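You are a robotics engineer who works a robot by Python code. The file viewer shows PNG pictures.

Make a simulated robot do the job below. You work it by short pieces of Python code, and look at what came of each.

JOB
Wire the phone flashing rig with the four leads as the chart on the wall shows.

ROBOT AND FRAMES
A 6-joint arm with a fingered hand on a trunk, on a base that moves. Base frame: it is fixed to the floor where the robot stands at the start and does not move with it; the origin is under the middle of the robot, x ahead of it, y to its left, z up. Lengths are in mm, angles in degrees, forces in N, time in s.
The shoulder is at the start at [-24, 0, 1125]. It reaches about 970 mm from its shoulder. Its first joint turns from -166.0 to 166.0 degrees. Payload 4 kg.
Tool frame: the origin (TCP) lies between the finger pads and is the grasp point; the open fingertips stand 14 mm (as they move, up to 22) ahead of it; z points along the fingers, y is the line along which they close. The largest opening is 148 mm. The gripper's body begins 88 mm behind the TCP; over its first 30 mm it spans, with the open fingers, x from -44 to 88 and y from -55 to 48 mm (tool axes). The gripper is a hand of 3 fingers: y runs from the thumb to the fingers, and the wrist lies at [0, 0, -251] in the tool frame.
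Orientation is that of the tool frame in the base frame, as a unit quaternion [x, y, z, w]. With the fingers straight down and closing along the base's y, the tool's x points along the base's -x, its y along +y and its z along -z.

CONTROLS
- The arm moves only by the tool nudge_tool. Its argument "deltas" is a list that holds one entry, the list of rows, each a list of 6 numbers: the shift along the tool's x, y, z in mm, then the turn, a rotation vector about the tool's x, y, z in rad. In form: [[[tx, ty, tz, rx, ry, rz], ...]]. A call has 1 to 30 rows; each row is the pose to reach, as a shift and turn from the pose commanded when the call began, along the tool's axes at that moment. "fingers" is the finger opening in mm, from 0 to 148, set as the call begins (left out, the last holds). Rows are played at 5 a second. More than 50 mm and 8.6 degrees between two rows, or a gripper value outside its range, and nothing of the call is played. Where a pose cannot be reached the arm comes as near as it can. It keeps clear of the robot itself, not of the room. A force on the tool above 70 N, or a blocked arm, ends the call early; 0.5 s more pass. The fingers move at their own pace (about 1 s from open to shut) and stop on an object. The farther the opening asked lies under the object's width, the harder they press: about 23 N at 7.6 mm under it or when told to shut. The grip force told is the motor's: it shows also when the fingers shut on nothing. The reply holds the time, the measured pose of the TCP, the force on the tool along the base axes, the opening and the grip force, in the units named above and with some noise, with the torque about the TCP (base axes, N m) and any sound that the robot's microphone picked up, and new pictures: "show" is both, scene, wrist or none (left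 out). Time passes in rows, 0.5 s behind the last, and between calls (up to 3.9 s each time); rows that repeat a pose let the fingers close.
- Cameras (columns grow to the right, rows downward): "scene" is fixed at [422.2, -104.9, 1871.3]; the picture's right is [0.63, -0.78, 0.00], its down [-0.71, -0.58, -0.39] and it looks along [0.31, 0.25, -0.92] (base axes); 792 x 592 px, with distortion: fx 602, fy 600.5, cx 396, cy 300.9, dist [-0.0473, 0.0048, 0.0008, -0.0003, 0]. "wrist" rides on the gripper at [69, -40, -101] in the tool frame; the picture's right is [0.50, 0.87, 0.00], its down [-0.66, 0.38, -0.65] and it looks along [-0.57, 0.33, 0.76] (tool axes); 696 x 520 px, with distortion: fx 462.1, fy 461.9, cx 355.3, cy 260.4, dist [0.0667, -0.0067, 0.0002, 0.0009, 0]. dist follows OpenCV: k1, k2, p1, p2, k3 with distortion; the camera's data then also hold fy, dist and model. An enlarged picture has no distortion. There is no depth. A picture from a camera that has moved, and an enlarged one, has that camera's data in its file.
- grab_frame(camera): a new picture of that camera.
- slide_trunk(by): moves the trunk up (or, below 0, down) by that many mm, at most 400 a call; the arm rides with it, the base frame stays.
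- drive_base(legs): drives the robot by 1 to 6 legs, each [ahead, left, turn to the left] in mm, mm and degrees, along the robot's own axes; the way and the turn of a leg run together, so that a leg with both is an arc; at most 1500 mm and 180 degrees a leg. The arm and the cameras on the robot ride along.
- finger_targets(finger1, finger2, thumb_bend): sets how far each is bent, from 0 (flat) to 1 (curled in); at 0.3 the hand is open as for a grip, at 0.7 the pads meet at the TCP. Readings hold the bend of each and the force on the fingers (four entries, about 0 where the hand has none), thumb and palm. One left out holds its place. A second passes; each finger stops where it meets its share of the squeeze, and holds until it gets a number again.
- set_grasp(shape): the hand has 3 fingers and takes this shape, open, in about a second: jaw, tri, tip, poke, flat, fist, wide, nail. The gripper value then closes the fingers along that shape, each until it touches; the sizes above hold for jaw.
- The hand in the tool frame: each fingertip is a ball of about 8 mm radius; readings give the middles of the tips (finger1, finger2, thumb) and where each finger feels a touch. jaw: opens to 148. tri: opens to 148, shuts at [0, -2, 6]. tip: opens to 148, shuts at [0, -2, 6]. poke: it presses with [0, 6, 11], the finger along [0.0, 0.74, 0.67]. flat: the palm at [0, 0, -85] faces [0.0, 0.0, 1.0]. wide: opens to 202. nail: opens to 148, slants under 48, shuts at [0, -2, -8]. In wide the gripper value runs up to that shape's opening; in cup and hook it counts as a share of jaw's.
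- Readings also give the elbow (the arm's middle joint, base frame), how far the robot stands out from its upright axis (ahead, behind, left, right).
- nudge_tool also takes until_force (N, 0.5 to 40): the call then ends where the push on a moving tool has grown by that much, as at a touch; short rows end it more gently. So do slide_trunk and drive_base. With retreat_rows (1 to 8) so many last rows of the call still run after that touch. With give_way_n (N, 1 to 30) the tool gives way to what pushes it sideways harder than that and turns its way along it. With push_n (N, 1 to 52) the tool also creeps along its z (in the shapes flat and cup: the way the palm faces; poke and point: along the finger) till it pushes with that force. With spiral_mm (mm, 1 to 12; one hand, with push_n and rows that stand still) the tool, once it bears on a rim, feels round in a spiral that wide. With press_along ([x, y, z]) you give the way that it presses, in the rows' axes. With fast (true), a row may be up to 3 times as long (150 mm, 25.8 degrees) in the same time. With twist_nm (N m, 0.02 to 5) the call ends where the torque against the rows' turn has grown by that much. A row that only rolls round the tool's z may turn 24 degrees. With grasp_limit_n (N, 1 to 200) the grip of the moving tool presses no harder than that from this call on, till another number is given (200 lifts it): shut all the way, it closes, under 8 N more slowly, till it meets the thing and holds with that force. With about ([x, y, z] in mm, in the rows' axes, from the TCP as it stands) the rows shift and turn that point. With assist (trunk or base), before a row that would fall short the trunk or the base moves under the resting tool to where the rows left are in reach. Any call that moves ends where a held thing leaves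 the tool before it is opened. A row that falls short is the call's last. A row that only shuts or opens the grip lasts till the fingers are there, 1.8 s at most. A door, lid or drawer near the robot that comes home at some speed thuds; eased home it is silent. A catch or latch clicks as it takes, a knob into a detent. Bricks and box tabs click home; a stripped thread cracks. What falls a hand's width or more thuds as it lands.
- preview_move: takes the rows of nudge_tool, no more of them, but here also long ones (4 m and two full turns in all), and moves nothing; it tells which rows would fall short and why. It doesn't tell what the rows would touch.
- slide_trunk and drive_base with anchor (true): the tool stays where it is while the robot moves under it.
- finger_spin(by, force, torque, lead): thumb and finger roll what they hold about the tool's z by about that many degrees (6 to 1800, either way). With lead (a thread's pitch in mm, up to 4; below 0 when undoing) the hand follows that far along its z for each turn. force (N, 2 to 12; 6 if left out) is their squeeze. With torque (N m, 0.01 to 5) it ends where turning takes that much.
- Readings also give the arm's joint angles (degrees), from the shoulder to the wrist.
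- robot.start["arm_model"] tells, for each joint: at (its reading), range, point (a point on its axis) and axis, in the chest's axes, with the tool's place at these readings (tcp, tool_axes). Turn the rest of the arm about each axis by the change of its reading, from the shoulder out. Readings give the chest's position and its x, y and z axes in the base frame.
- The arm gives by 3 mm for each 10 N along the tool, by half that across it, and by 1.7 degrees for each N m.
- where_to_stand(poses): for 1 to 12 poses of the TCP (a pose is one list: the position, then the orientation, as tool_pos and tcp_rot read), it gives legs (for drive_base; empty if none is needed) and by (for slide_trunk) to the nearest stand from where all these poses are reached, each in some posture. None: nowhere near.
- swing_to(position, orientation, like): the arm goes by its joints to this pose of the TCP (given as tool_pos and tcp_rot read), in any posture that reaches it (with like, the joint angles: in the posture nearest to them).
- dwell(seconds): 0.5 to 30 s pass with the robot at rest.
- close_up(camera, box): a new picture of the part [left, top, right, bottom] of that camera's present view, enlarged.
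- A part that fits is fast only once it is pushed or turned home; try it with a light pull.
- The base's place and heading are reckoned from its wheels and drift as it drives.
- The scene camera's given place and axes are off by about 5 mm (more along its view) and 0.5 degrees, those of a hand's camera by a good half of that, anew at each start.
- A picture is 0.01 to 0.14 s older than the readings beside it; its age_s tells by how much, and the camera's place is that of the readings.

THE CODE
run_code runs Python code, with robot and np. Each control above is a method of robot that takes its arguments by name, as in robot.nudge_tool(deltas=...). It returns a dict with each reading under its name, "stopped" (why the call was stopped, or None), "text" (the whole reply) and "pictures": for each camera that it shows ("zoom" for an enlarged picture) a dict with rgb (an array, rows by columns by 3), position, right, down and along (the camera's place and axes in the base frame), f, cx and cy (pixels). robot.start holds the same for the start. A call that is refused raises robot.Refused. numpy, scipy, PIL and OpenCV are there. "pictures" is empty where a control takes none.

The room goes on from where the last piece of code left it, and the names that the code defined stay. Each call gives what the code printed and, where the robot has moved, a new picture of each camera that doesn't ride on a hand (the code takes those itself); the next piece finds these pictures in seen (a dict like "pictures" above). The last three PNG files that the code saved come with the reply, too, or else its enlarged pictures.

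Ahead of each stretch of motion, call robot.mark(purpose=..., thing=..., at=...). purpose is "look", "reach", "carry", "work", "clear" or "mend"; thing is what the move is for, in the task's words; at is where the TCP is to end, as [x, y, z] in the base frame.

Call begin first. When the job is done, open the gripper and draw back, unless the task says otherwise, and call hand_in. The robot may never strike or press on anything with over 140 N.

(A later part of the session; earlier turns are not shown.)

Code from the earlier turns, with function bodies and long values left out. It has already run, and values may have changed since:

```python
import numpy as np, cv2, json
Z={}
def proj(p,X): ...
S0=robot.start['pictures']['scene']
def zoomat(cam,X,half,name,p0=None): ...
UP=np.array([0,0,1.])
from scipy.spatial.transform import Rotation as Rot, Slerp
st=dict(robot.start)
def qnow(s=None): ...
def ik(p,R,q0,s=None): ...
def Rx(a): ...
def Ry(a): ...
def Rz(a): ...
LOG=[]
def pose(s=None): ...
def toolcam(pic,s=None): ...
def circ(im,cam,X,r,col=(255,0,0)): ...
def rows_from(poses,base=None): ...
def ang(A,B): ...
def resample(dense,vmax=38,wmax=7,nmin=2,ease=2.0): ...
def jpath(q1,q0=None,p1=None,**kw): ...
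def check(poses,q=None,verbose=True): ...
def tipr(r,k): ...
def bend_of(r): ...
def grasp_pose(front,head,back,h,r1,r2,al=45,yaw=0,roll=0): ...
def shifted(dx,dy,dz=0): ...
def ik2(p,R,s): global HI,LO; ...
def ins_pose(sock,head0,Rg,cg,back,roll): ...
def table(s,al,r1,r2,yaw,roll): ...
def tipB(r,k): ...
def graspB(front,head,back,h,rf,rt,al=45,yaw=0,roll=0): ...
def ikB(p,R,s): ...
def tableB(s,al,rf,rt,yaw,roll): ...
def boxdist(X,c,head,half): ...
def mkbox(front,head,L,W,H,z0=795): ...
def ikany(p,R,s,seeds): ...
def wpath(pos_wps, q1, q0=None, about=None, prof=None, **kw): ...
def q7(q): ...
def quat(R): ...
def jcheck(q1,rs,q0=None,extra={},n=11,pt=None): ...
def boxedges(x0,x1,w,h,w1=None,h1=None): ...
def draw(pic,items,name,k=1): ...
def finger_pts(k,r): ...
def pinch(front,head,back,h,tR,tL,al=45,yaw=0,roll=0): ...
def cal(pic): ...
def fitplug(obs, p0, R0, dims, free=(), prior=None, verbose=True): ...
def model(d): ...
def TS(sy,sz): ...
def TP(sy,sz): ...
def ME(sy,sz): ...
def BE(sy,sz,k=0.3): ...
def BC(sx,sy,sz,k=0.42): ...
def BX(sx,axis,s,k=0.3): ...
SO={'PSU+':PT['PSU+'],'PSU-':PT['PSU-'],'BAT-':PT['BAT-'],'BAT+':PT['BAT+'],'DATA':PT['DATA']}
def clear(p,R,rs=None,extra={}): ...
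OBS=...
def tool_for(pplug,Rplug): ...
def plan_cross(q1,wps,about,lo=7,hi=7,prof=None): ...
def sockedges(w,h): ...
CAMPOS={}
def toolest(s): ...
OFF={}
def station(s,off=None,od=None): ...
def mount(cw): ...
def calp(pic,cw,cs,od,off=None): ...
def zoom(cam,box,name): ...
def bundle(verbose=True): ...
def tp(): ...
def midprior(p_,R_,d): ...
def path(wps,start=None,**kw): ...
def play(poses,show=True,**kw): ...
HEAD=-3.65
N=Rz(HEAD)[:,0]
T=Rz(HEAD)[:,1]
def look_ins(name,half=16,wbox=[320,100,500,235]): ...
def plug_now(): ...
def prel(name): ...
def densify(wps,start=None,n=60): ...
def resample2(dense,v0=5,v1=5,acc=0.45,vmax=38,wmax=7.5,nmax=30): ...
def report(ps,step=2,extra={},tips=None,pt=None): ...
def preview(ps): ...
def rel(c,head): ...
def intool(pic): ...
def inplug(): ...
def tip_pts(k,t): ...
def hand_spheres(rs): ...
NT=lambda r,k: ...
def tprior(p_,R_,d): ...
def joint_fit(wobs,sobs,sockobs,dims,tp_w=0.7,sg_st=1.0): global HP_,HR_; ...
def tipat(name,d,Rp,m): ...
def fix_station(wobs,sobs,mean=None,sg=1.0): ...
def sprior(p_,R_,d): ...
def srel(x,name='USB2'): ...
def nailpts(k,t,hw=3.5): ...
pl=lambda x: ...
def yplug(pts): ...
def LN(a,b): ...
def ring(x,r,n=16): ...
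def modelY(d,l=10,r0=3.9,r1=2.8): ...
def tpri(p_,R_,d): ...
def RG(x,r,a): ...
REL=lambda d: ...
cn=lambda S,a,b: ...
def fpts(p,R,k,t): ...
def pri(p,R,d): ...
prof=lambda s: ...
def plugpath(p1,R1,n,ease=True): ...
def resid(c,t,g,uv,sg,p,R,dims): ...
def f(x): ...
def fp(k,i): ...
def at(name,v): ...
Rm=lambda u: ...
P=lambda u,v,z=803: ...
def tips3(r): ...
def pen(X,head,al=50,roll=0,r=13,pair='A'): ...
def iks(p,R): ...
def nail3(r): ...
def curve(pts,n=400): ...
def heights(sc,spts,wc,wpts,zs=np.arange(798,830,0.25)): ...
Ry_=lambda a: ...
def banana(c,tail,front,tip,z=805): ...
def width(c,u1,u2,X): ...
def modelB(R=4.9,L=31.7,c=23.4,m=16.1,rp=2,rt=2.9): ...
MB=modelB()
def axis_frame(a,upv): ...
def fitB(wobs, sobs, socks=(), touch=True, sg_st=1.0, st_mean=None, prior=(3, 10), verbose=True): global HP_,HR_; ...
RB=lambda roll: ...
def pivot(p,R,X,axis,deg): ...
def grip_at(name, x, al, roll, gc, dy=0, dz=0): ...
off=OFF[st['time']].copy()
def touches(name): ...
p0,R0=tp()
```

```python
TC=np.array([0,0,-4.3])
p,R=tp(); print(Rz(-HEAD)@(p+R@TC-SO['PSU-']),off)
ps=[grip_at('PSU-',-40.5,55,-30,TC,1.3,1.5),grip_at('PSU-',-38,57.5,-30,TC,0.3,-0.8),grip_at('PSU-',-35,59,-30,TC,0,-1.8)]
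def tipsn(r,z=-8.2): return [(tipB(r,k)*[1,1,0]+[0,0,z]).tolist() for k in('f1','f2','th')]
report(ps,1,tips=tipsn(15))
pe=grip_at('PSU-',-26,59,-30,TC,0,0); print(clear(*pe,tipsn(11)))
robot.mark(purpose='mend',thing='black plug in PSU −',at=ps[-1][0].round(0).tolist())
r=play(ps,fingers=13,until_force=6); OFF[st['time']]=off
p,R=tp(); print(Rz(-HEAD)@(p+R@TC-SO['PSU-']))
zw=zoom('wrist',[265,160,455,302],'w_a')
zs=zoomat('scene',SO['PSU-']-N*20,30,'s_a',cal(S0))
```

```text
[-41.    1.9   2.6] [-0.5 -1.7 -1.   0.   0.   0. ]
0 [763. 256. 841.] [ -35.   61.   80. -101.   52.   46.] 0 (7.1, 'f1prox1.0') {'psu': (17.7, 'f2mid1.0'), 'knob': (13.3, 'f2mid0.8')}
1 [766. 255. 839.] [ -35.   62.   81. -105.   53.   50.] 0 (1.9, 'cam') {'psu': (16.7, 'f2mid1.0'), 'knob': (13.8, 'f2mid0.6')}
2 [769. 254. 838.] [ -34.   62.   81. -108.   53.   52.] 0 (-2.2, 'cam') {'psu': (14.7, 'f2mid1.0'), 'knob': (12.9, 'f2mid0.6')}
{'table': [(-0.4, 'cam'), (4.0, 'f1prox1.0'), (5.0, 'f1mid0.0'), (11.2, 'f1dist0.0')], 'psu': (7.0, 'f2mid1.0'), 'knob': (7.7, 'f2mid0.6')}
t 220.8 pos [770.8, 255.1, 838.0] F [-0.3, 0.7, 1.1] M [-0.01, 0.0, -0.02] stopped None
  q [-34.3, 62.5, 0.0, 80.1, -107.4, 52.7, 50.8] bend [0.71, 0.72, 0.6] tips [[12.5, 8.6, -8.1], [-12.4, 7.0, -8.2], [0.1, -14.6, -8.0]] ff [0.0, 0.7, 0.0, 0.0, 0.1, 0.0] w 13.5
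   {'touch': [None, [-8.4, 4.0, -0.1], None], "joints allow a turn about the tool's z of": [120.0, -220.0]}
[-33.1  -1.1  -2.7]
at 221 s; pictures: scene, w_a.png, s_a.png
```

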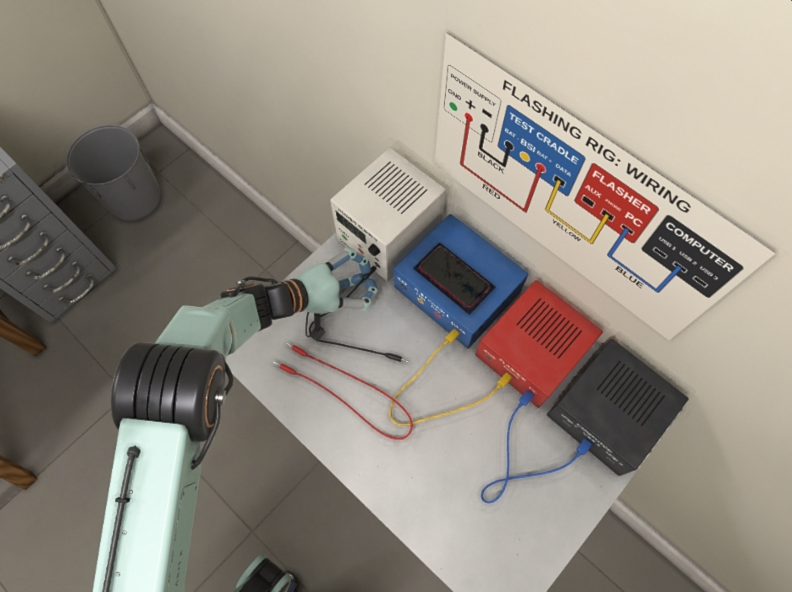

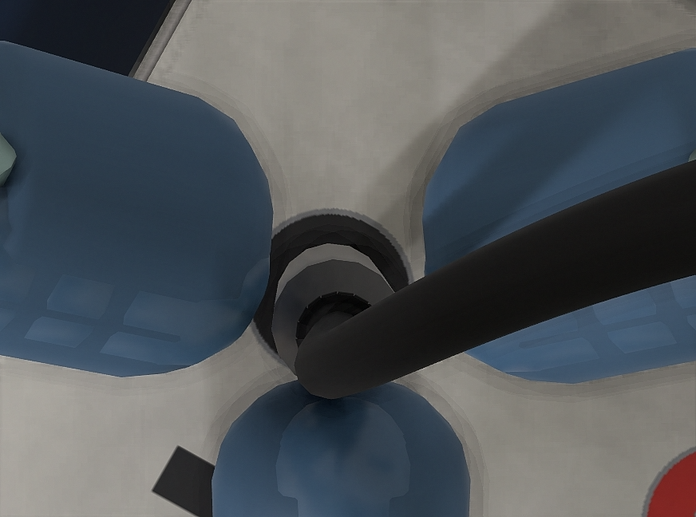

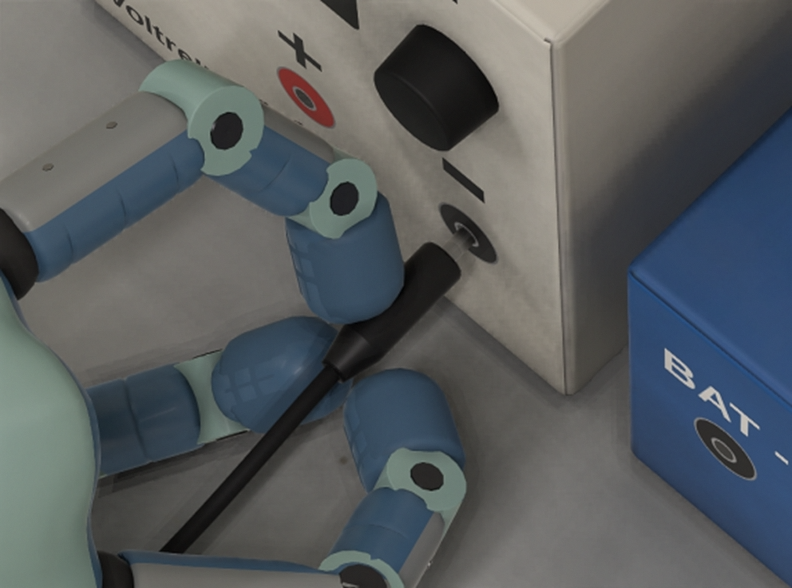

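```python
p,R=tp()
def tcrel(name):
    p,R=tp(); print('TC',(Rz(-HEAD)@(p+R@TC-SO[name])).round(1),'F',(Rz(-HEAD)@np.array(st['ft_force'])).round(1),'touch',[(Rz(-HEAD)@(p+R@np.array(x)-SO[name])).round(1).tolist() for x in st.get('touch',[]) if x])
robot.mark(purpose='work',thing='black plug in PSU −',at=(p+N*6+UP*2).round(0).tolist())
ps=[(p+UP*1.0+T*0.3,R)]+[(p+UP*2.0+T*0.5,R)]*3
r=play(ps,fingers=2,grasp_limit_n=9); OFF[st['time']]=off
tcrel('PSU-')
zw=zoom('wrist',[265,160,455,302],'w_a')
zs=zoomat('scene',SO['PSU-']-N*20,30,'s_a',cal(S0))
```

```text
t 221.9 pos [772.2, 256.7, 840.1] F [-0.9, 0.1, 1.2] M [-0.05, -0.02, 0.01] stopped None
  q [-34.4, 62.2, 0.0, 80.2, -107.4, 52.7, 50.7] bend [0.74, 0.72, 0.63] tips [[9.3, 5.2, -7.9], [-13.1, 6.8, -9.3], [-0.2, -9.9, -8.0]] ff [4.1, 4.8, 0.0, 0.0, 4.3, 0.0] w 6.8
   {'mean force': [0.11, 0.22, 0.21], 'touch': [[3.7, 2.9, -7.6], [-7.1, 5.4, -1.2], [-0.4, -3.6, -7.1]], "joints allow a turn about the tool's z of": [120.0, -220.0]}
TC [-32.1   0.5  -0.3] F [-0.9  0.   1.2] touch [[-35.9, 4.4, -2.3], [-24.9, 4.5, 4.3], [-35.3, -2.2, 1.6]]
at 222 s; pictures: scene, w_a.png, s_a.png
```

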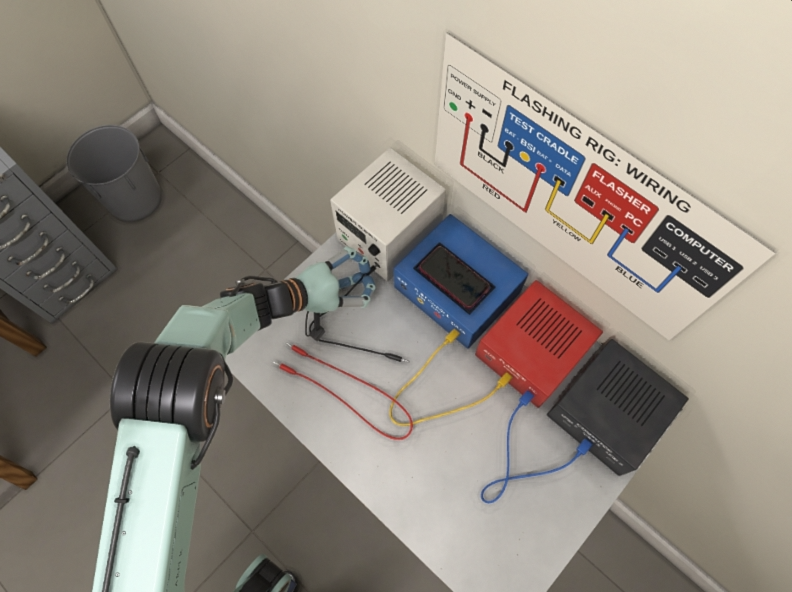

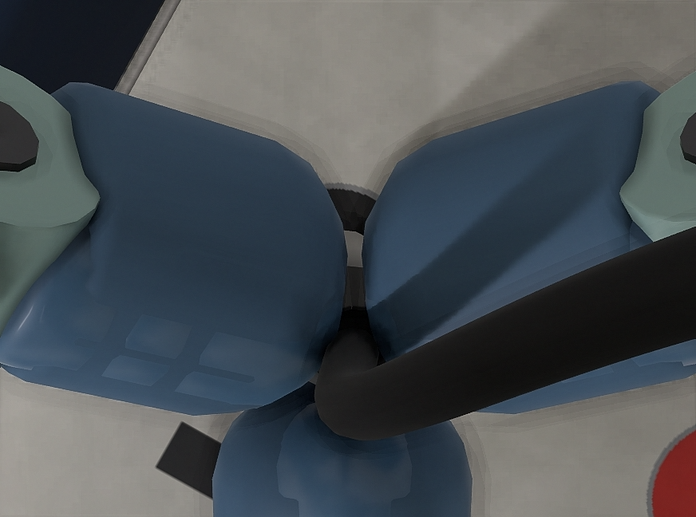

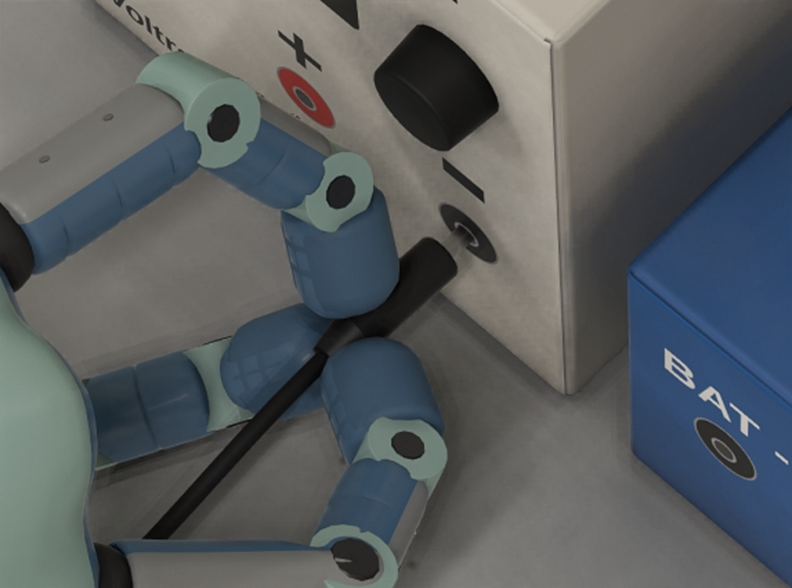

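```python
pa=CAMPOS[220.8]
def circ(X,rad,n=24): 
    return [(X+rad*(np.cos(2*np.pi*i/n)*T+np.sin(2*np.pi*i/n)*UP),X+rad*(np.cos(2*np.pi*(i+1)/n)*T+np.sin(2*np.pi*(i+1)/n)*UP)) for i in range(n)]
I3=np.eye(3); Z3=np.zeros(3)
c=cal(pa); print(proj(c,SO['PSU-']),proj(c,SO['PSU+']))
g=lambda c: {**c,'rgb':np.clip((c['rgb']/255.)**0.55*255,0,255).astype(np.uint8)}
draw(g(c),[(circ(SO['PSU-'],7.5)+circ(SO['PSU-']-N*6,4.85)+circ(SO['PSU-']-N*37.6,2.9),Z3,I3)],'d1.png',2)
c=cal(Z['s_a'])
draw(g(c),[(circ(SO['PSU-'],7.5)+circ(SO['PSU+'],7.5)+circ(SO['PSU-']-N*6,4.85)+circ(SO['PSU-']-N*37.6,2.9)+[(SO['PSU-'],SO['PSU-']-N*60)],Z3,I3)],'d2.png',2)
```

```text
[333.7 285.2] [729.8 512.2]
at 222 s; pictures: d1.png, d2.png
```

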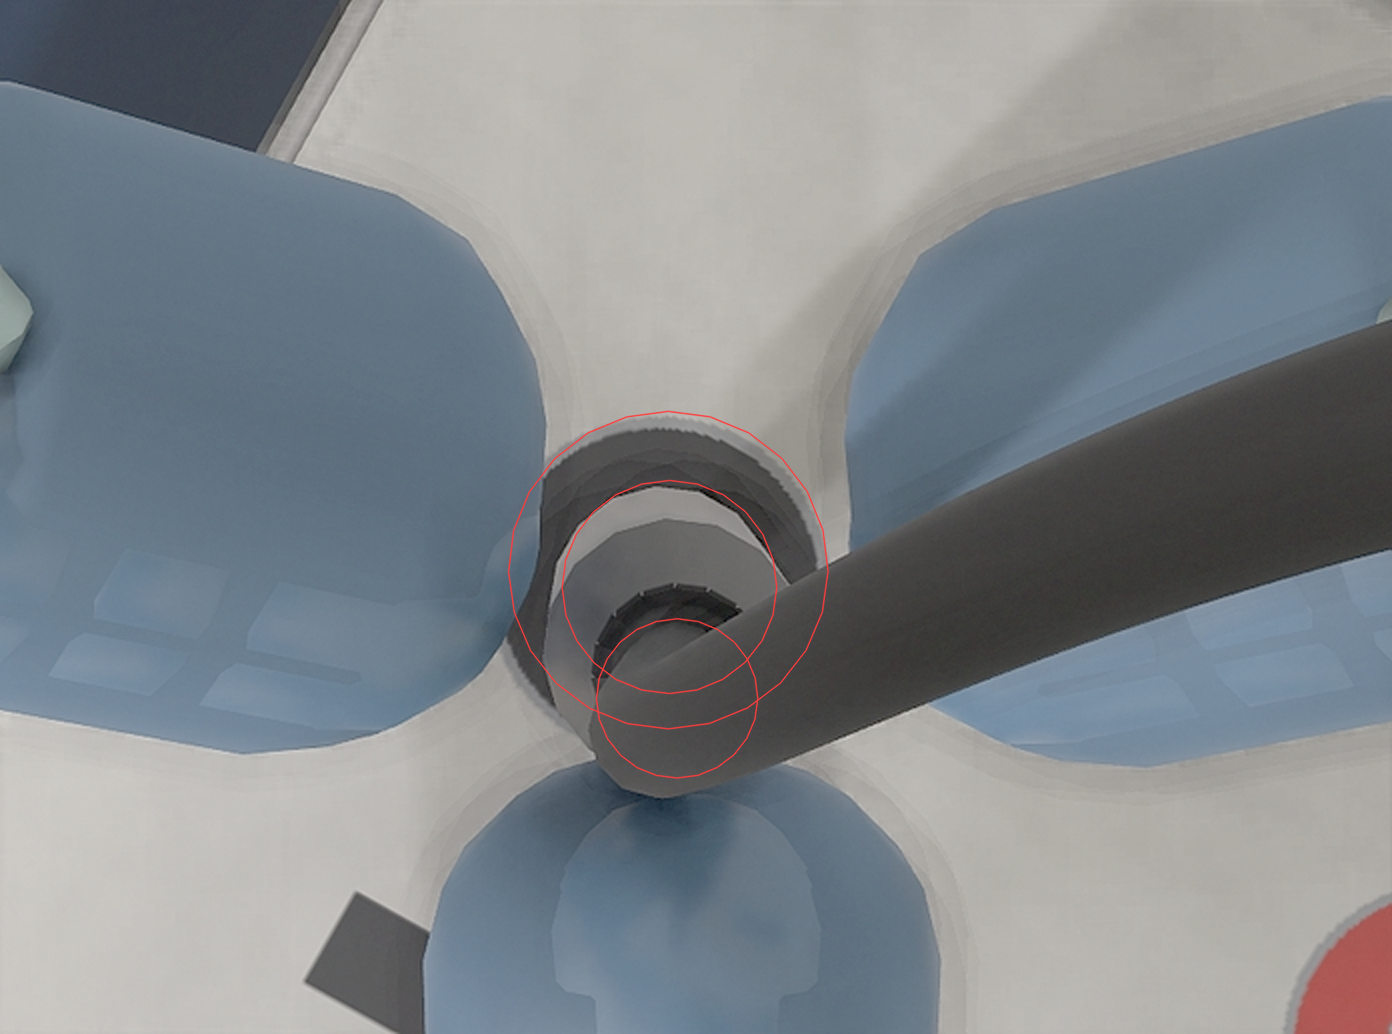

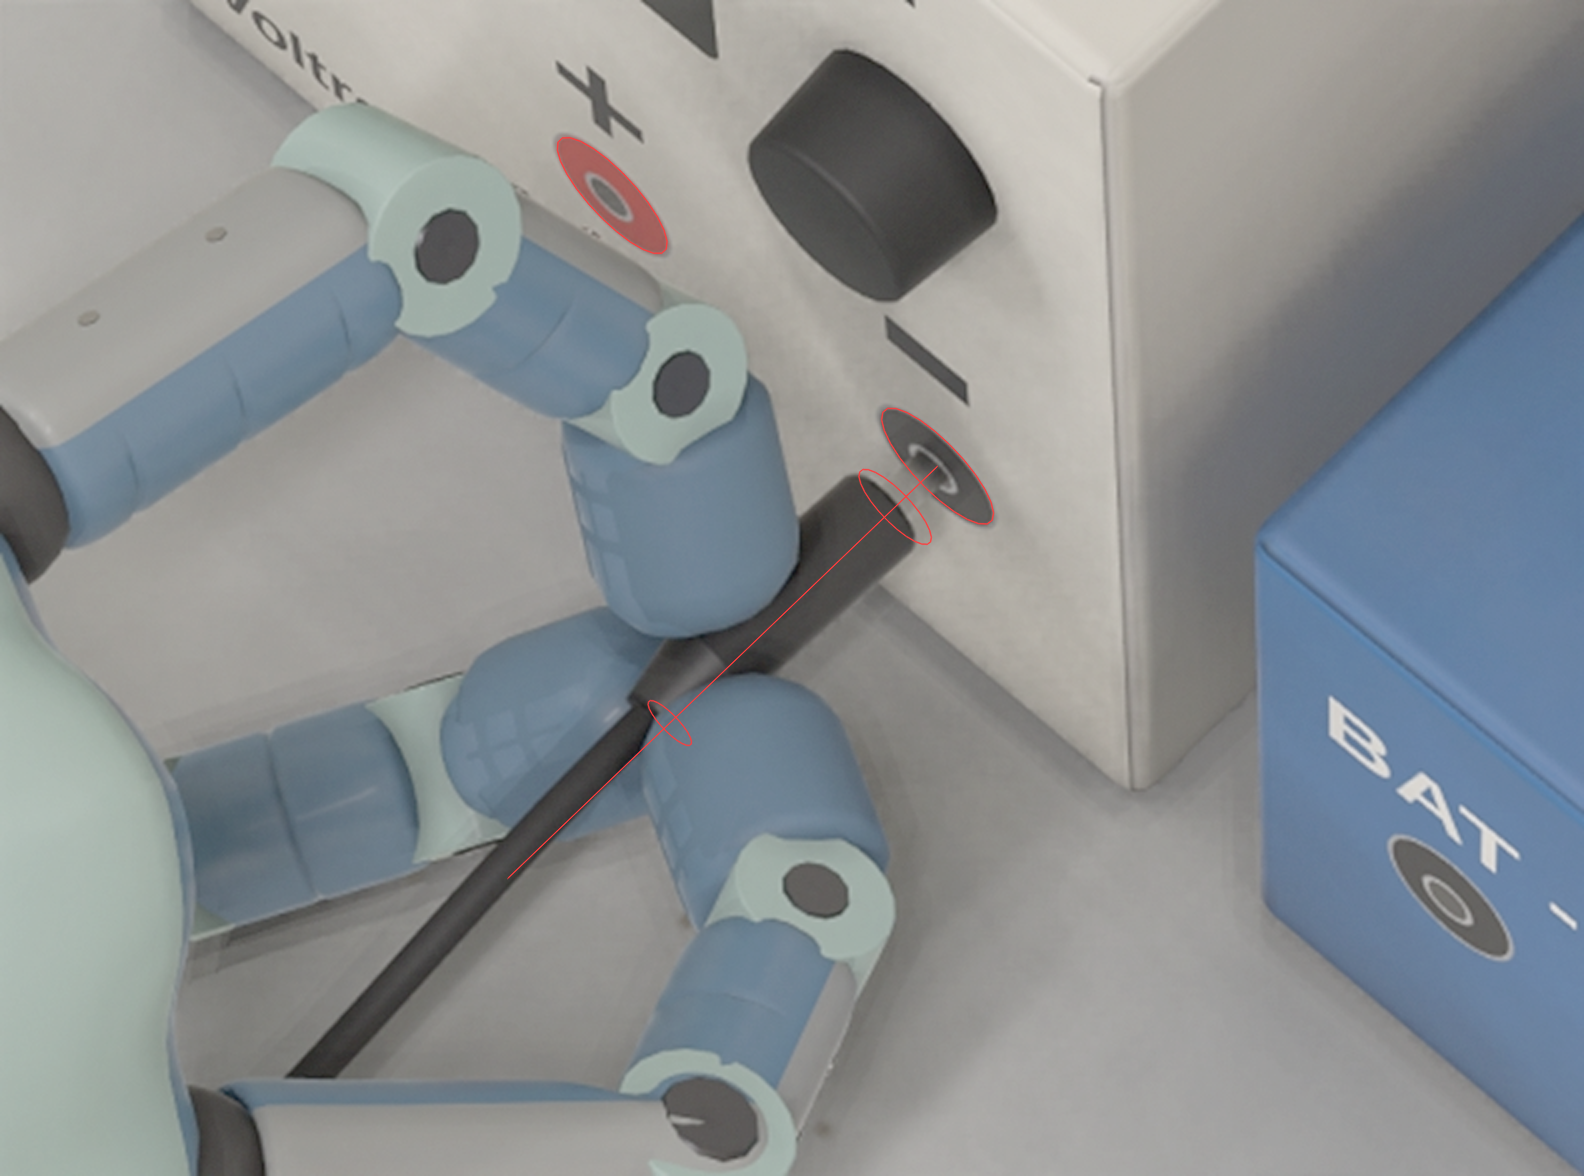

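```python
p,R=tp()
p1=p-T*1.8-UP*0.9
ps=[(p1+N*0.5,R)]+[(p1+N*d,R) for d in (2.5,4.5,6.5,8.5,10.5,12)]
robot.mark(purpose='work',thing='black plug in PSU −',at=(p1+N*8).round(0).tolist())
r=play(ps,fingers=2,grasp_limit_n=12,until_force=12); OFF[st['time']]=off
print(r['text'][-300:])
tcrel('PSU-')
zw=zoom('wrist',[265,160,455,302],'w_a')
zs=zoomat('scene',SO['PSU-']-N*20,30,'s_a',cal(S0))
```

```text
t 223.9 pos [776.3, 252.7, 839.2] F [-3.2, 2.0, 1.5] M [0.01, -0.07, 0.05] stopped stopped in row 7: the force on the tool changed by as much as was asked; the commanded pose now lies on the row's line, as far along as the tool got
  q [-34.0, 62.6, 0.0, 79.5, -107.9, 52.5, 50.6] bend [0.74, 0.72, 0.63] tips [[8.5, 5.4, -8.4], [-11.6, 7.1, -8.8], [-0.2, -8.4, -9.2]] ff [10.1, 12.0, 0.0, 0.0, 10.6, 0.1] w 6.4
   {'touch': [[4.7, 2.2, -8.8], [-5.9, 5.2, -1.8], [1.1, -3.5, -7.9]], "joints allow a turn about the tool's z of": [120.0, -220.0], 'stopped in row 7': "the force on the tool changed by as much as was asked; the commanded pose now lies on the row's line, as far along as the tool got"}
677.0, 278.0, 395.0, 260.0]
chest position: [64.7, -0.3, 1130.6]
chest axes: [[0.9913, 0.0015, -0.1318], [-0.0015, 1.0, 0.0], [0.1318, 0.0002, 0.9913]]
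stopped in row 7: the force on the tool changed by as much as was asked; the commanded pose now lies on the row's line, as far along as the tool got
TC [-27.7  -2.4  -1. ] F [-3.3  1.8  1.5] touch [[-33.1, 1.1, -3.4], [-21.6, 1.6, 2.8], [-32.2, -4.8, -0.2]]
at 224 s; pictures: scene, w_a.png, s_a.png
```

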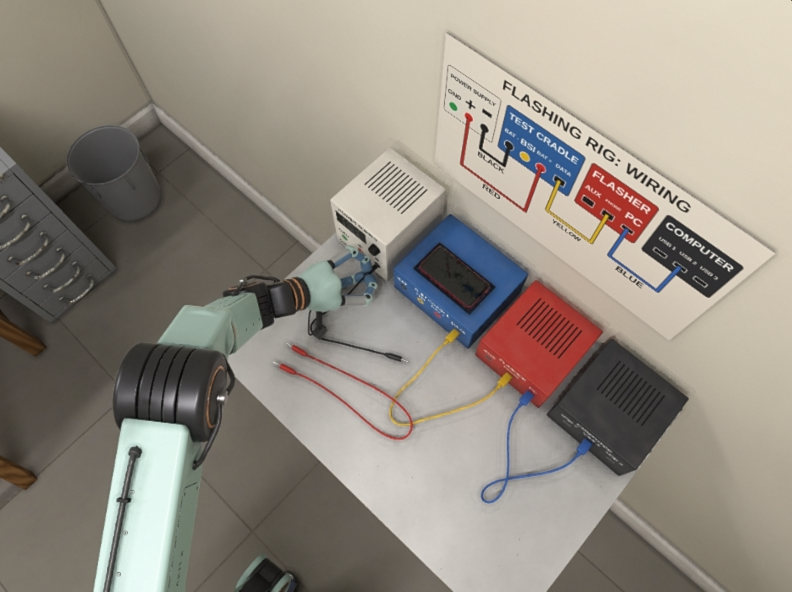

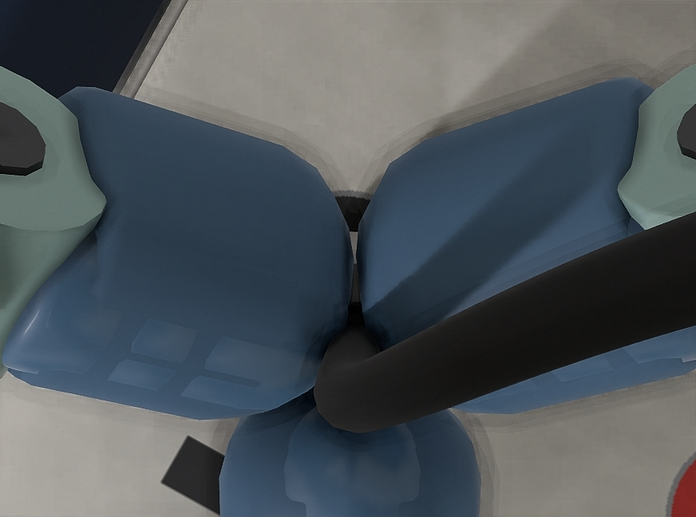

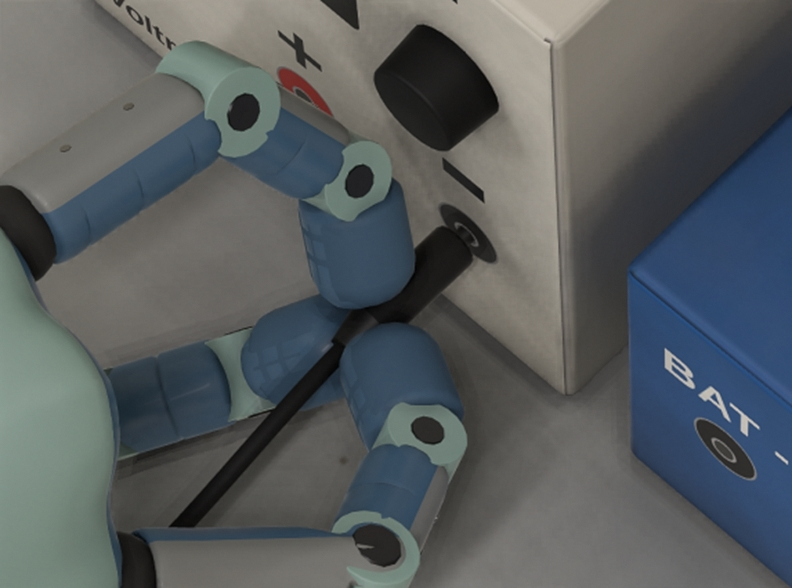

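```python
p,R=tp()
p1=p+T*1.1+UP*0.9
ps=[(p1+N*0.3,R)]+[(p1+N*d,R) for d in (2,4,6,8,9.5)]
r=play(ps,until_force=14); OFF[st['time']]=off
print(r['text'][-300:])
tcrel('PSU-')
zw=zoom('wrist',[265,160,455,302],'w_a')
zs=zoomat('scene',SO['PSU-']-N*20,30,'s_a',cal(S0))
```

```text
t 225.2 pos [780.3, 255.3, 840.8] F [-13.5, 0.3, 1.8] M [0.04, -0.13, 0.05] stopped None
  q [-33.8, 63.0, 0.0, 78.2, -107.2, 51.9, 49.3] bend [0.74, 0.73, 0.63] tips [[8.6, 3.6, -8.6], [-11.2, 6.7, -9.8], [-0.2, -8.4, -9.2]] ff [12.5, 12.2, 0.0, 0.1, 14.7, 0.0] w 7.4
   {'touch': [[5.0, 1.2, -9.1], [-6.3, 3.8, -3.5], [1.9, -4.4, -8.7]], "joints allow a turn about the tool's z of": [120.0, -220.0], 'heard': 'snap'}
rn about the tool's z of: [120.0, -220.0]
trunk travel left (down, up): [-275.0, 42.0]
robot x, y, heading: [121.0, 0.2, 0.2]
stands out: [681.0, 279.0, 396.0, 260.0]
chest position: [63.6, -0.3, 1129.9]
chest axes: [[0.9914, 0.0017, -0.131], [-0.0017, 1.0, 0.0], [0.131, 0.0002, 0.9914]]
heard: snap
TC [-23.9  -0.   -0.1] F [-13.5  -0.6   1.8] touch [[-29.9, 2.7, -2.5], [-19.4, 3.1, 4.9], [-29.6, -3.0, 0.4]]
at 225 s; pictures: scene, w_a.png, s_a.png
```

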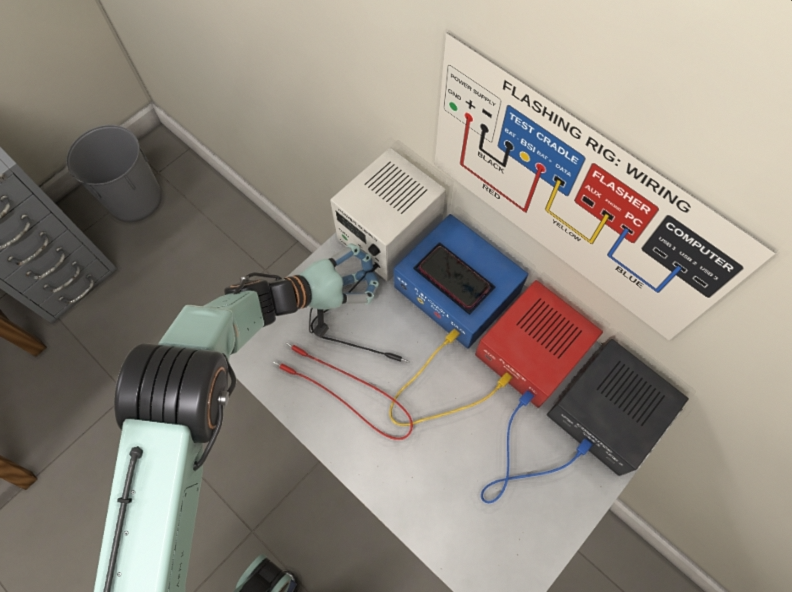

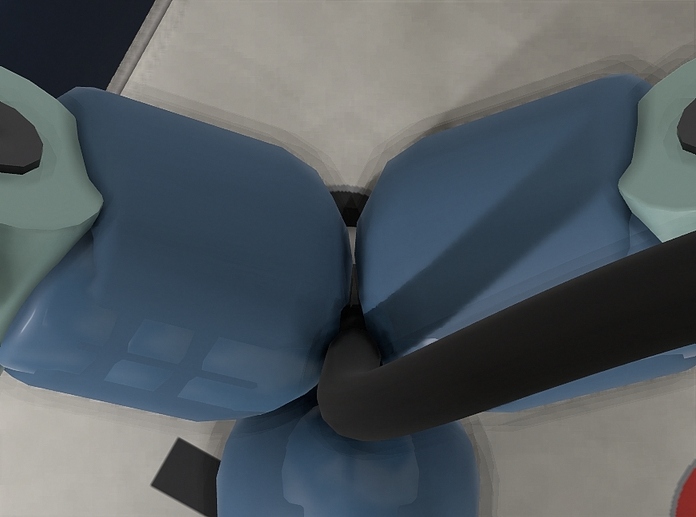

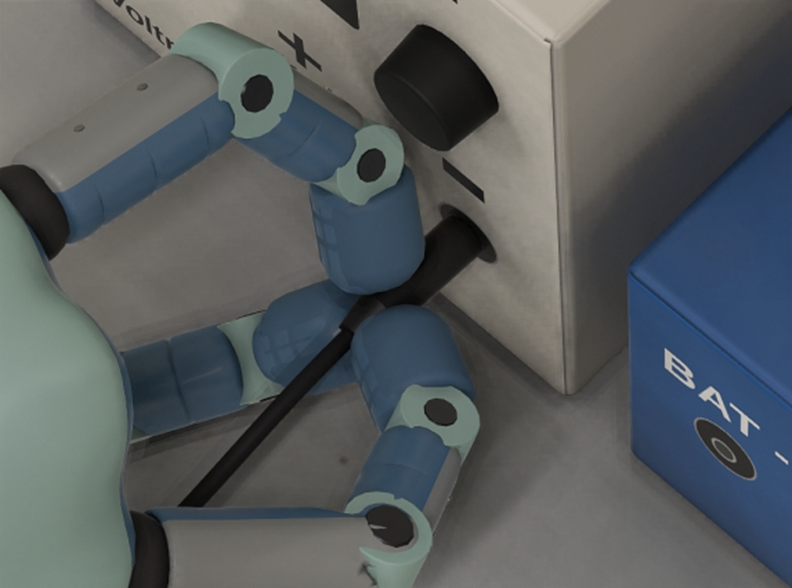

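```python
p,R=tp()
ps=[(p-N*3,R),(p-N*6,R)]+[(p-N*7.3,R)]*3
r=play(ps); OFF[st['time']]=off
tcrel('PSU-')
zs=zoomat('scene',SO['PSU-']-N*20,30,'s_a',cal(S0))
zb=zoomat('scene',np.array([687,115,805.]),20,'s_b1',cal(S0))
zc=zoomat('scene',np.array([680,200,805.]),85,'s_ov',cal(S0))
```

```text
t 226.3 pos [779.0, 254.6, 840.2] F [-2.0, 0.6, 2.0] M [-0.01, -0.05, 0.02] stopped None
  q [-33.9, 62.7, 0.0, 78.9, -107.5, 52.2, 49.9] bend [0.74, 0.72, 0.63] tips [[8.1, 4.8, -8.4], [-11.8, 6.8, -9.5], [0.0, -9.4, -8.0]] ff [8.1, 8.8, 0.0, 0.0, 8.8, 0.0] w 6.3
   {'mean force': [-1.4, 0.32, 0.97], 'touch': [[5.7, 2.4, -7.8], [-6.7, 3.7, -1.9], [0.9, -3.9, -9.0]], "joints allow a turn about the tool's z of": [120.0, -220.0]}
TC [-25.5  -0.8  -0.5] F [-2.   0.5  2. ] touch [[-30.5, 2.7, -4.2], [-19.5, 1.7, 4.2], [-31.0, -3.3, 1.0]]
at 226 s; pictures: scene, s_a.png, s_b1.png, s_ov.png
```

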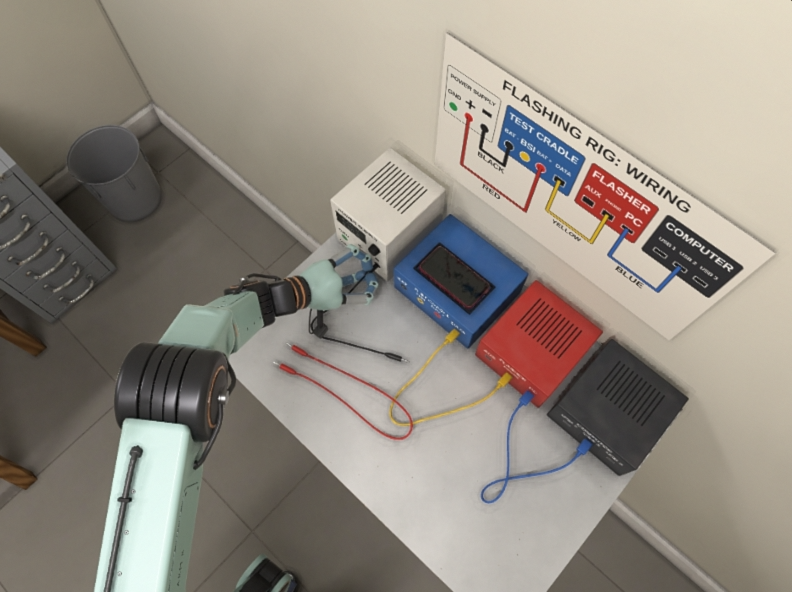

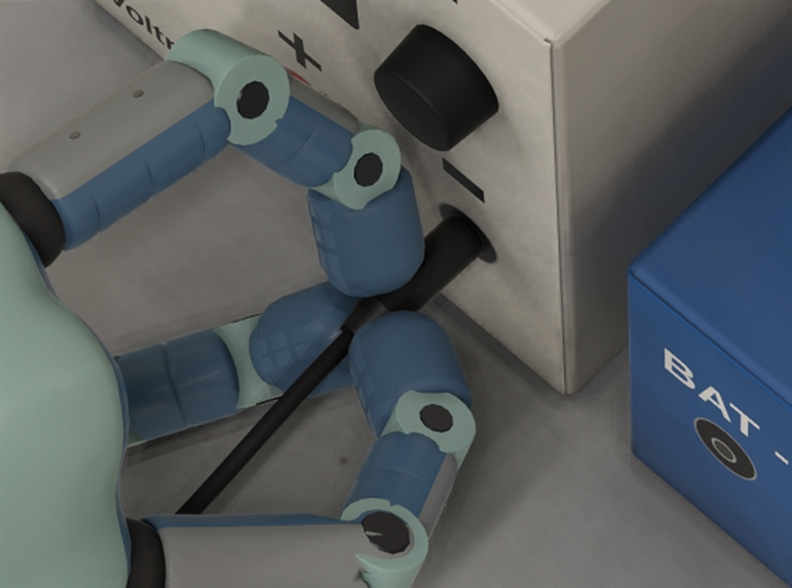

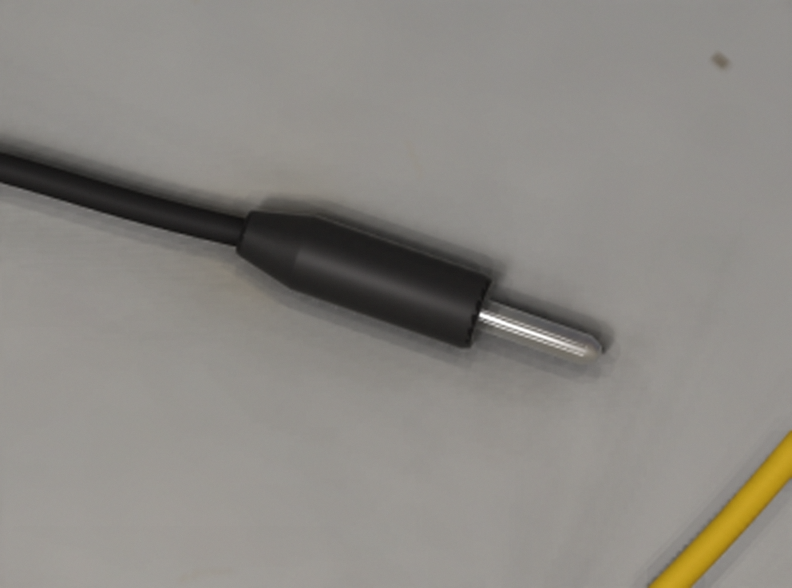

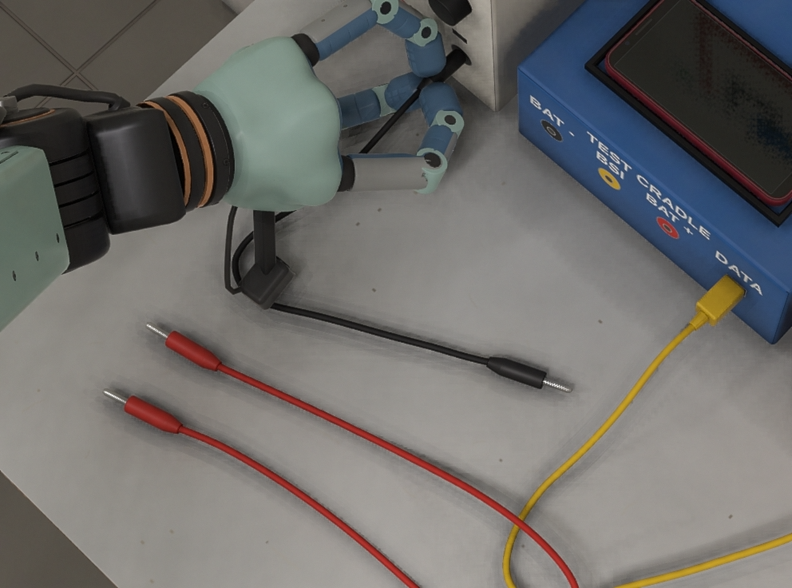

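```python
p,R=tp()
ps=[(p-N*1.6,R)]+[(p-N*3.2,R)]*3
r=play(ps); OFF[st['time']]=off
tcrel('PSU-')
zs=zoomat('scene',SO['PSU-']-N*20,30,'s_a',cal(S0))
fB1,hB1=banana(cal(Z['s_b1']),(241,236),(480,311),(603,351))
t=nail3(16); pk=pinch(fB1,hB1,23.5,809.5,t[2],t[0],al=35); print(pk[0],iks(pk[0],pk[1]))
for al in (40,47,53,56,59):
  for roll in (0,15,30):
    pe=grip_at('BAT-',-24,al,roll,TC); print(al,roll,clear(*pe,tipsn(11)),ik(*pe,qnow())[0].round(0))
print(OBS)
```

```text
t 227.6 pos [777.5, 253.7, 840.0] F [2.5, -0.3, 1.8] M [0.02, -0.06, 0.05] stopped None
  q [-34.0, 62.5, 0.0, 79.2, -107.6, 52.4, 50.2] bend [0.74, 0.73, 0.63] tips [[8.8, 5.2, -8.7], [-10.4, 6.6, -8.6], [0.0, -9.4, -8.0]] ff [8.9, 10.5, 0.0, 0.1, 8.7, 0.0] w 5.1
   {'mean force': [3.36, -0.06, 1.26], 'touch': [[3.9, 2.2, -7.7], [-7.2, 4.2, -2.3], [0.7, -4.0, -8.3]], "joints allow a turn about the tool's z of": [120.0, -220.0]}
TC [-26.7  -1.4  -0.2] F [ 2.5 -0.1  1.8] touch [[-30.8, 1.9, -2.3], [-20.7, 1.7, 5.1], [-31.5, -4.2, 1.2]]
tail [680.1 137.  805. ] front [691.3 107.3 805. ] tip [696.9  92.  805. ] L 31.7 pin 16.3 head -69.4
[687.  118.9 807.5] [[-25, 57, 77, -50, 54, 70], [-25, 57, 77, 130, -54, -110]]
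40 0 {'table': [(29.4, 'f1mid1.0'), (29.4, 'thmid1.0'), (30.5, 'f1dist0.0'), (30.5, 'thdist0.0')], 'cradle': (-4.8, 'f2mid1.0')} [ -20.   50.   90. -105.   18.   63.]
40 15 {'table': [(22.2, 'thmid1.0'), (23.3, 'thdist0.0'), (29.5, 'thprox1.0'), (34.8, 'f1dist1.0')], 'cradle': (-4.8, 'f2mid1.0')} [ -16.   49.   94. -164.   13.  127.]
40 30 {'table': [(15.5, 'thmid1.0'), (16.6, 'thdist0.0'), (17.2, 'thprox1.0'), (37.2, 'f1dist1.0')], 'cradle': (-4.8, 'f2mid1.0')} [-11.  50.  96. -29. -23.  -3.]
47 0 {'table': [(25.5, 'cam'), (27.1, 'f1mid1.0'), (27.1, 'thmid1.0'), (28.2, 'f1dist0.0')], 'cradle': (-1.1, 'f2mid1.0')} [ -21.   50.   94. -128.   25.   86.]
47 15 {'table': [(19.9, 'thmid1.0'), (21.0, 'thdist0.0'), (24.1, 'thprox1.0'), (25.2, 'cam')], 'cradle': (-1.1, 'f2mid1.0')} [ -17.   50.   97. -163.   24.  128.]
47 30 {'table': [(12.4, 'thprox1.0'), (13.4, 'thmid0.0'), (14.6, 'thdist0.0'), (24.4, 'cam')], 'cradle': (-1.1, 'f2mid1.0')} [ -18.   50.   97. -164.   27.  140.]
53 0 {'table': [(11.1, 'cam'), (25.1, 'f1mid1.0'), (25.1, 'thmid1.0'), (26.2, 'f1dist0.0')], 'cradle': (2.3, 'f2mid1.0')} [ -22.   52.   96. -137.   33.   96.]
53 15 {'table': [(11.3, 'cam'), (17.9, 'thmid1.0'), (19.0, 'thdist0.0'), (19.5, 'thprox1.0')], 'cradle': (2.3, 'f2mid1.0')} [ -18.   51.   99. -162.   33.  127.]
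53 30 {'table': [(8.2, 'thprox1.0'), (9.2, 'thmid0.0'), (11.9, 'cam'), (12.9, 'thdist0.0')], 'cradle': (2.2, 'f2mid1.0')} [ -19.   52.  100. -164.   37.  142.]
56 0 {'table': [(3.9, 'cam'), (24.1, 'f1mid1.0'), (24.1, 'thmid1.0'), (25.2, 'f1dist0.0')], 'cradle': (4.0, 'f2mid1.0')} [ -22.   53.   97. -141.   38.  100.]
56 15 {'table': [(4.4, 'cam'), (17.0, 'thmid1.0'), (17.2, 'thprox1.0'), (18.1, 'thdist0.0')], 'cradle': (4.0, 'f2mid1.0')} [ -19.   52.  100. -161.   38.  127.]
56 30 {'table': [(5.7, 'cam'), (6.1, 'thprox1.0'), (7.1, 'thmid0.0'), (12.0, 'thdist0.0')], 'cradle': (4.0, 'f2mid1.0')} [ -19.   53.  100. -164.   41.  143.]
59 0 {'table': [(-3.2, 'cam'), (23.2, 'f1mid1.0'), (23.2, 'thmid1.0'), (24.3, 'f1dist0.0')], 'cradle': (5.7, 'f2mid1.0')} [ -22.   54.   98. -143.   42.  102.]
59 15 {'table': [(-2.5, 'cam'), (14.8, 'thprox1.0'), (15.8, 'thmid0.0'), (17.2, 'thdist0.0')], 'cradle': (5.7, 'f2mid1.0')} [ -19.   53.  100. -160.   42.  127.]
59 30 {'table': [(-0.5, 'cam'), (4.1, 'thprox1.0'), (5.1, 'thmid0.0'), (11.2, 'thdist0.0')], 'cradle': (5.7, 'f2mid1.0')} [ -19.   54.  101. -164.   46.  143.]
{'psu': (array([886.2, 290.8, 875.5]), -3.7, array([85. , 67.5, 75.5])), 'cradle': (array([872.3, 112.4, 844. ]), -3.7, array([82.5, 93.5, 44. ])), 'flasher': (array([860.5, -71.4, 844. ]), -3.7, array([82.5, 74.5, 44. ])), 'comp': (array([ 856.9, -242.7,  844. ]), -3.7, array([90., 80., 44.])), 'knob': (array([792.3, 253. , 908. ]), -3.7, array([ 7.5, 14. , 14. ]))}
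at 228 s; pictures: scene, s_a.png
```

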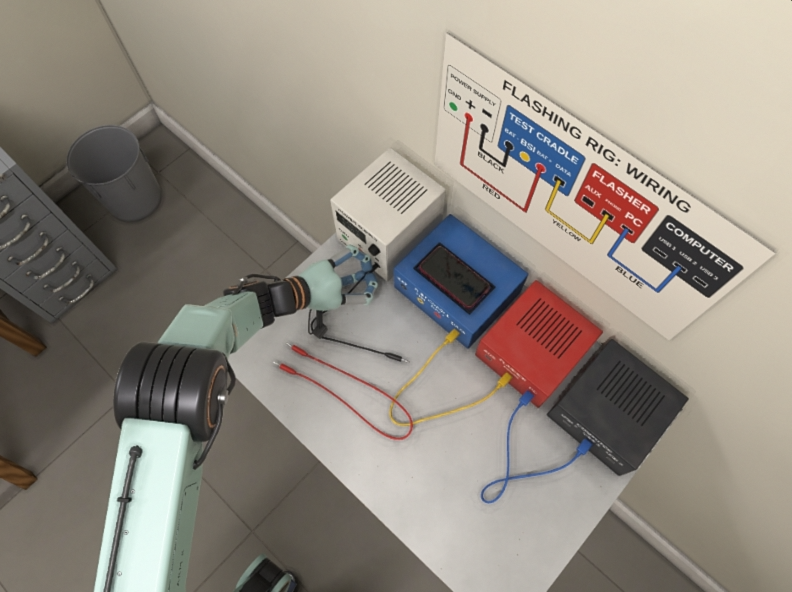

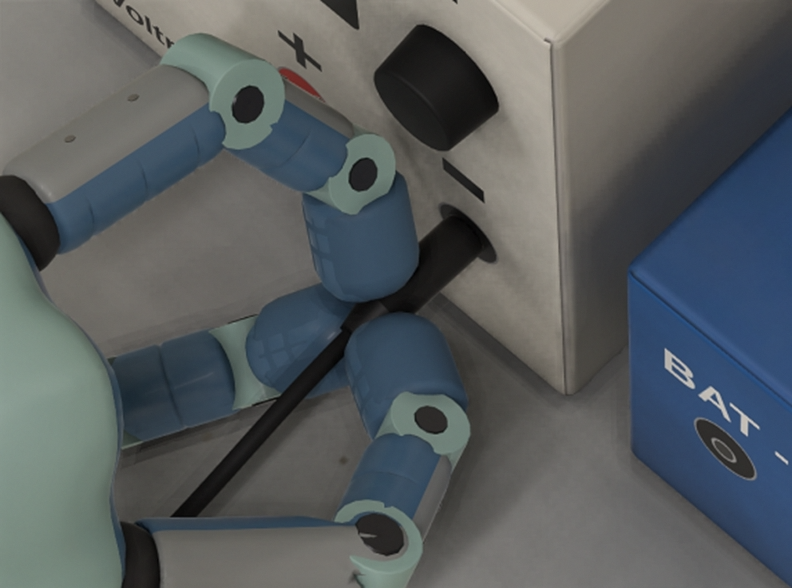

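```python
p,R=tp()
U=Rz(HEAD)@Rx(-30)@UP
pre=(pk[0]+UP*22-Rz(hB1)@np.array([6,0,0.]),pk[1])
sl=Slerp([0,1],Rot.from_matrix([R,pre[1]]))
wps=[(p-N*8+U*4,R),(p-N*24+U*22,Rm(0.04)),(np.array([728,222,885.]),Rm(0.35)),(np.array([692,150,862.]),Rm(0.88)),pre]
ps=[(p,R)]+resample2(densify(wps),v0=4,v1=6)
report(ps,2,tips=tipsn(17)); preview(ps)
```

```text
0 [777. 252. 839.] [ -34.   63.   80. -108.   52.   51.] 0 (-0.8, 'cam') {'psu': (5.9, 'f2mid1.0'), 'knob': (5.7, 'f2mid0.6')}
2 [767. 256. 845.] [ -35.   61.   82. -108.   53.   52.] 0 (4.6, 'cam') {'psu': (16.5, 'f2mid1.0'), 'knob': (10.4, 'f2mid1.0')}
4 [750. 264. 862.] [ -37.   59.   83. -101.   55.   51.] 0 (22.7, 'cam') {'knob': (20.6, 'f2mid1.0')}
6 [737. 242. 880.] [-37.  56.  83. -91.  57.  53.] 0 (43.1, 'cam') {}
8 [724. 215. 885.] [-36.  54.  81. -80.  58.  56.] 0 (55.5, 'cam') {}
10 [712. 192. 880.] [-34.  54.  80. -69.  59.  59.] 0 (61.4, 'f1mid1.0') {}
12 [700. 169. 872.] [-31.  53.  78. -59.  59.  62.] 0 (57.7, 'f1mid1.0') {}
14 [690. 143. 856.] [-28.  53.  78. -52.  58.  66.] 0 (46.6, 'f1mid1.0') {}
16 [686. 128. 836.] [-26.  54.  78. -49.  56.  68.] 0 (27.8, 'f1mid1.0') {}
17 [685. 125. 830.] [-25.  54.  78. -49.  55.  69.] 0 (21.8, 'f1mid1.0') {}
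18 every row is in reach
at 228 s; pictures: scene
```

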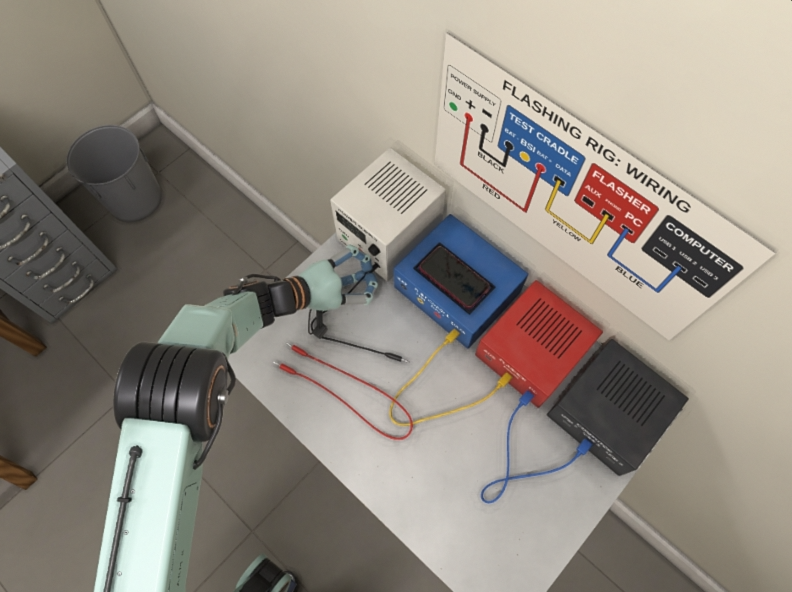

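```python
robot.mark(purpose='clear',thing='black plug in PSU −',at=ps[5][0].round(0).tolist())
robot.mark(purpose='reach',thing='second plug of the black lead',at=pk[0].round(0).tolist())
r=play(ps,fingers=17)
zw=zoom('wrist',[225,130,495,332],'w_b1')
zs=zoomat('scene',np.array([730,200,820.]),70,'s_ov',cal(S0))
c=cal(zw); draw(g(c),[(MB,fB1,Rz(hB1))],'d1.png',2)
```

```text
t 232.2 pos [684.3, 124.9, 829.6] F [-0.5, -0.4, 0.3] M [0.05, 0.0, 0.0] stopped None
  q [-25.4, 54.3, 0.0, 78.4, -48.4, 55.6, 68.7] bend [0.71, 0.71, 0.59] tips [[15.1, 8.8, -8.5], [-15.1, 7.9, -7.7], [-0.1, -17.0, -8.2]] ff [0.0, 0.1, 0.0, 0.1, 0.0, 0.0] w 17.4
   {"joints allow a turn about the tool's z of": [100.0, -240.0]}
at 232 s; pictures: scene, w_b1.png, s_ov.png, d1.png
```

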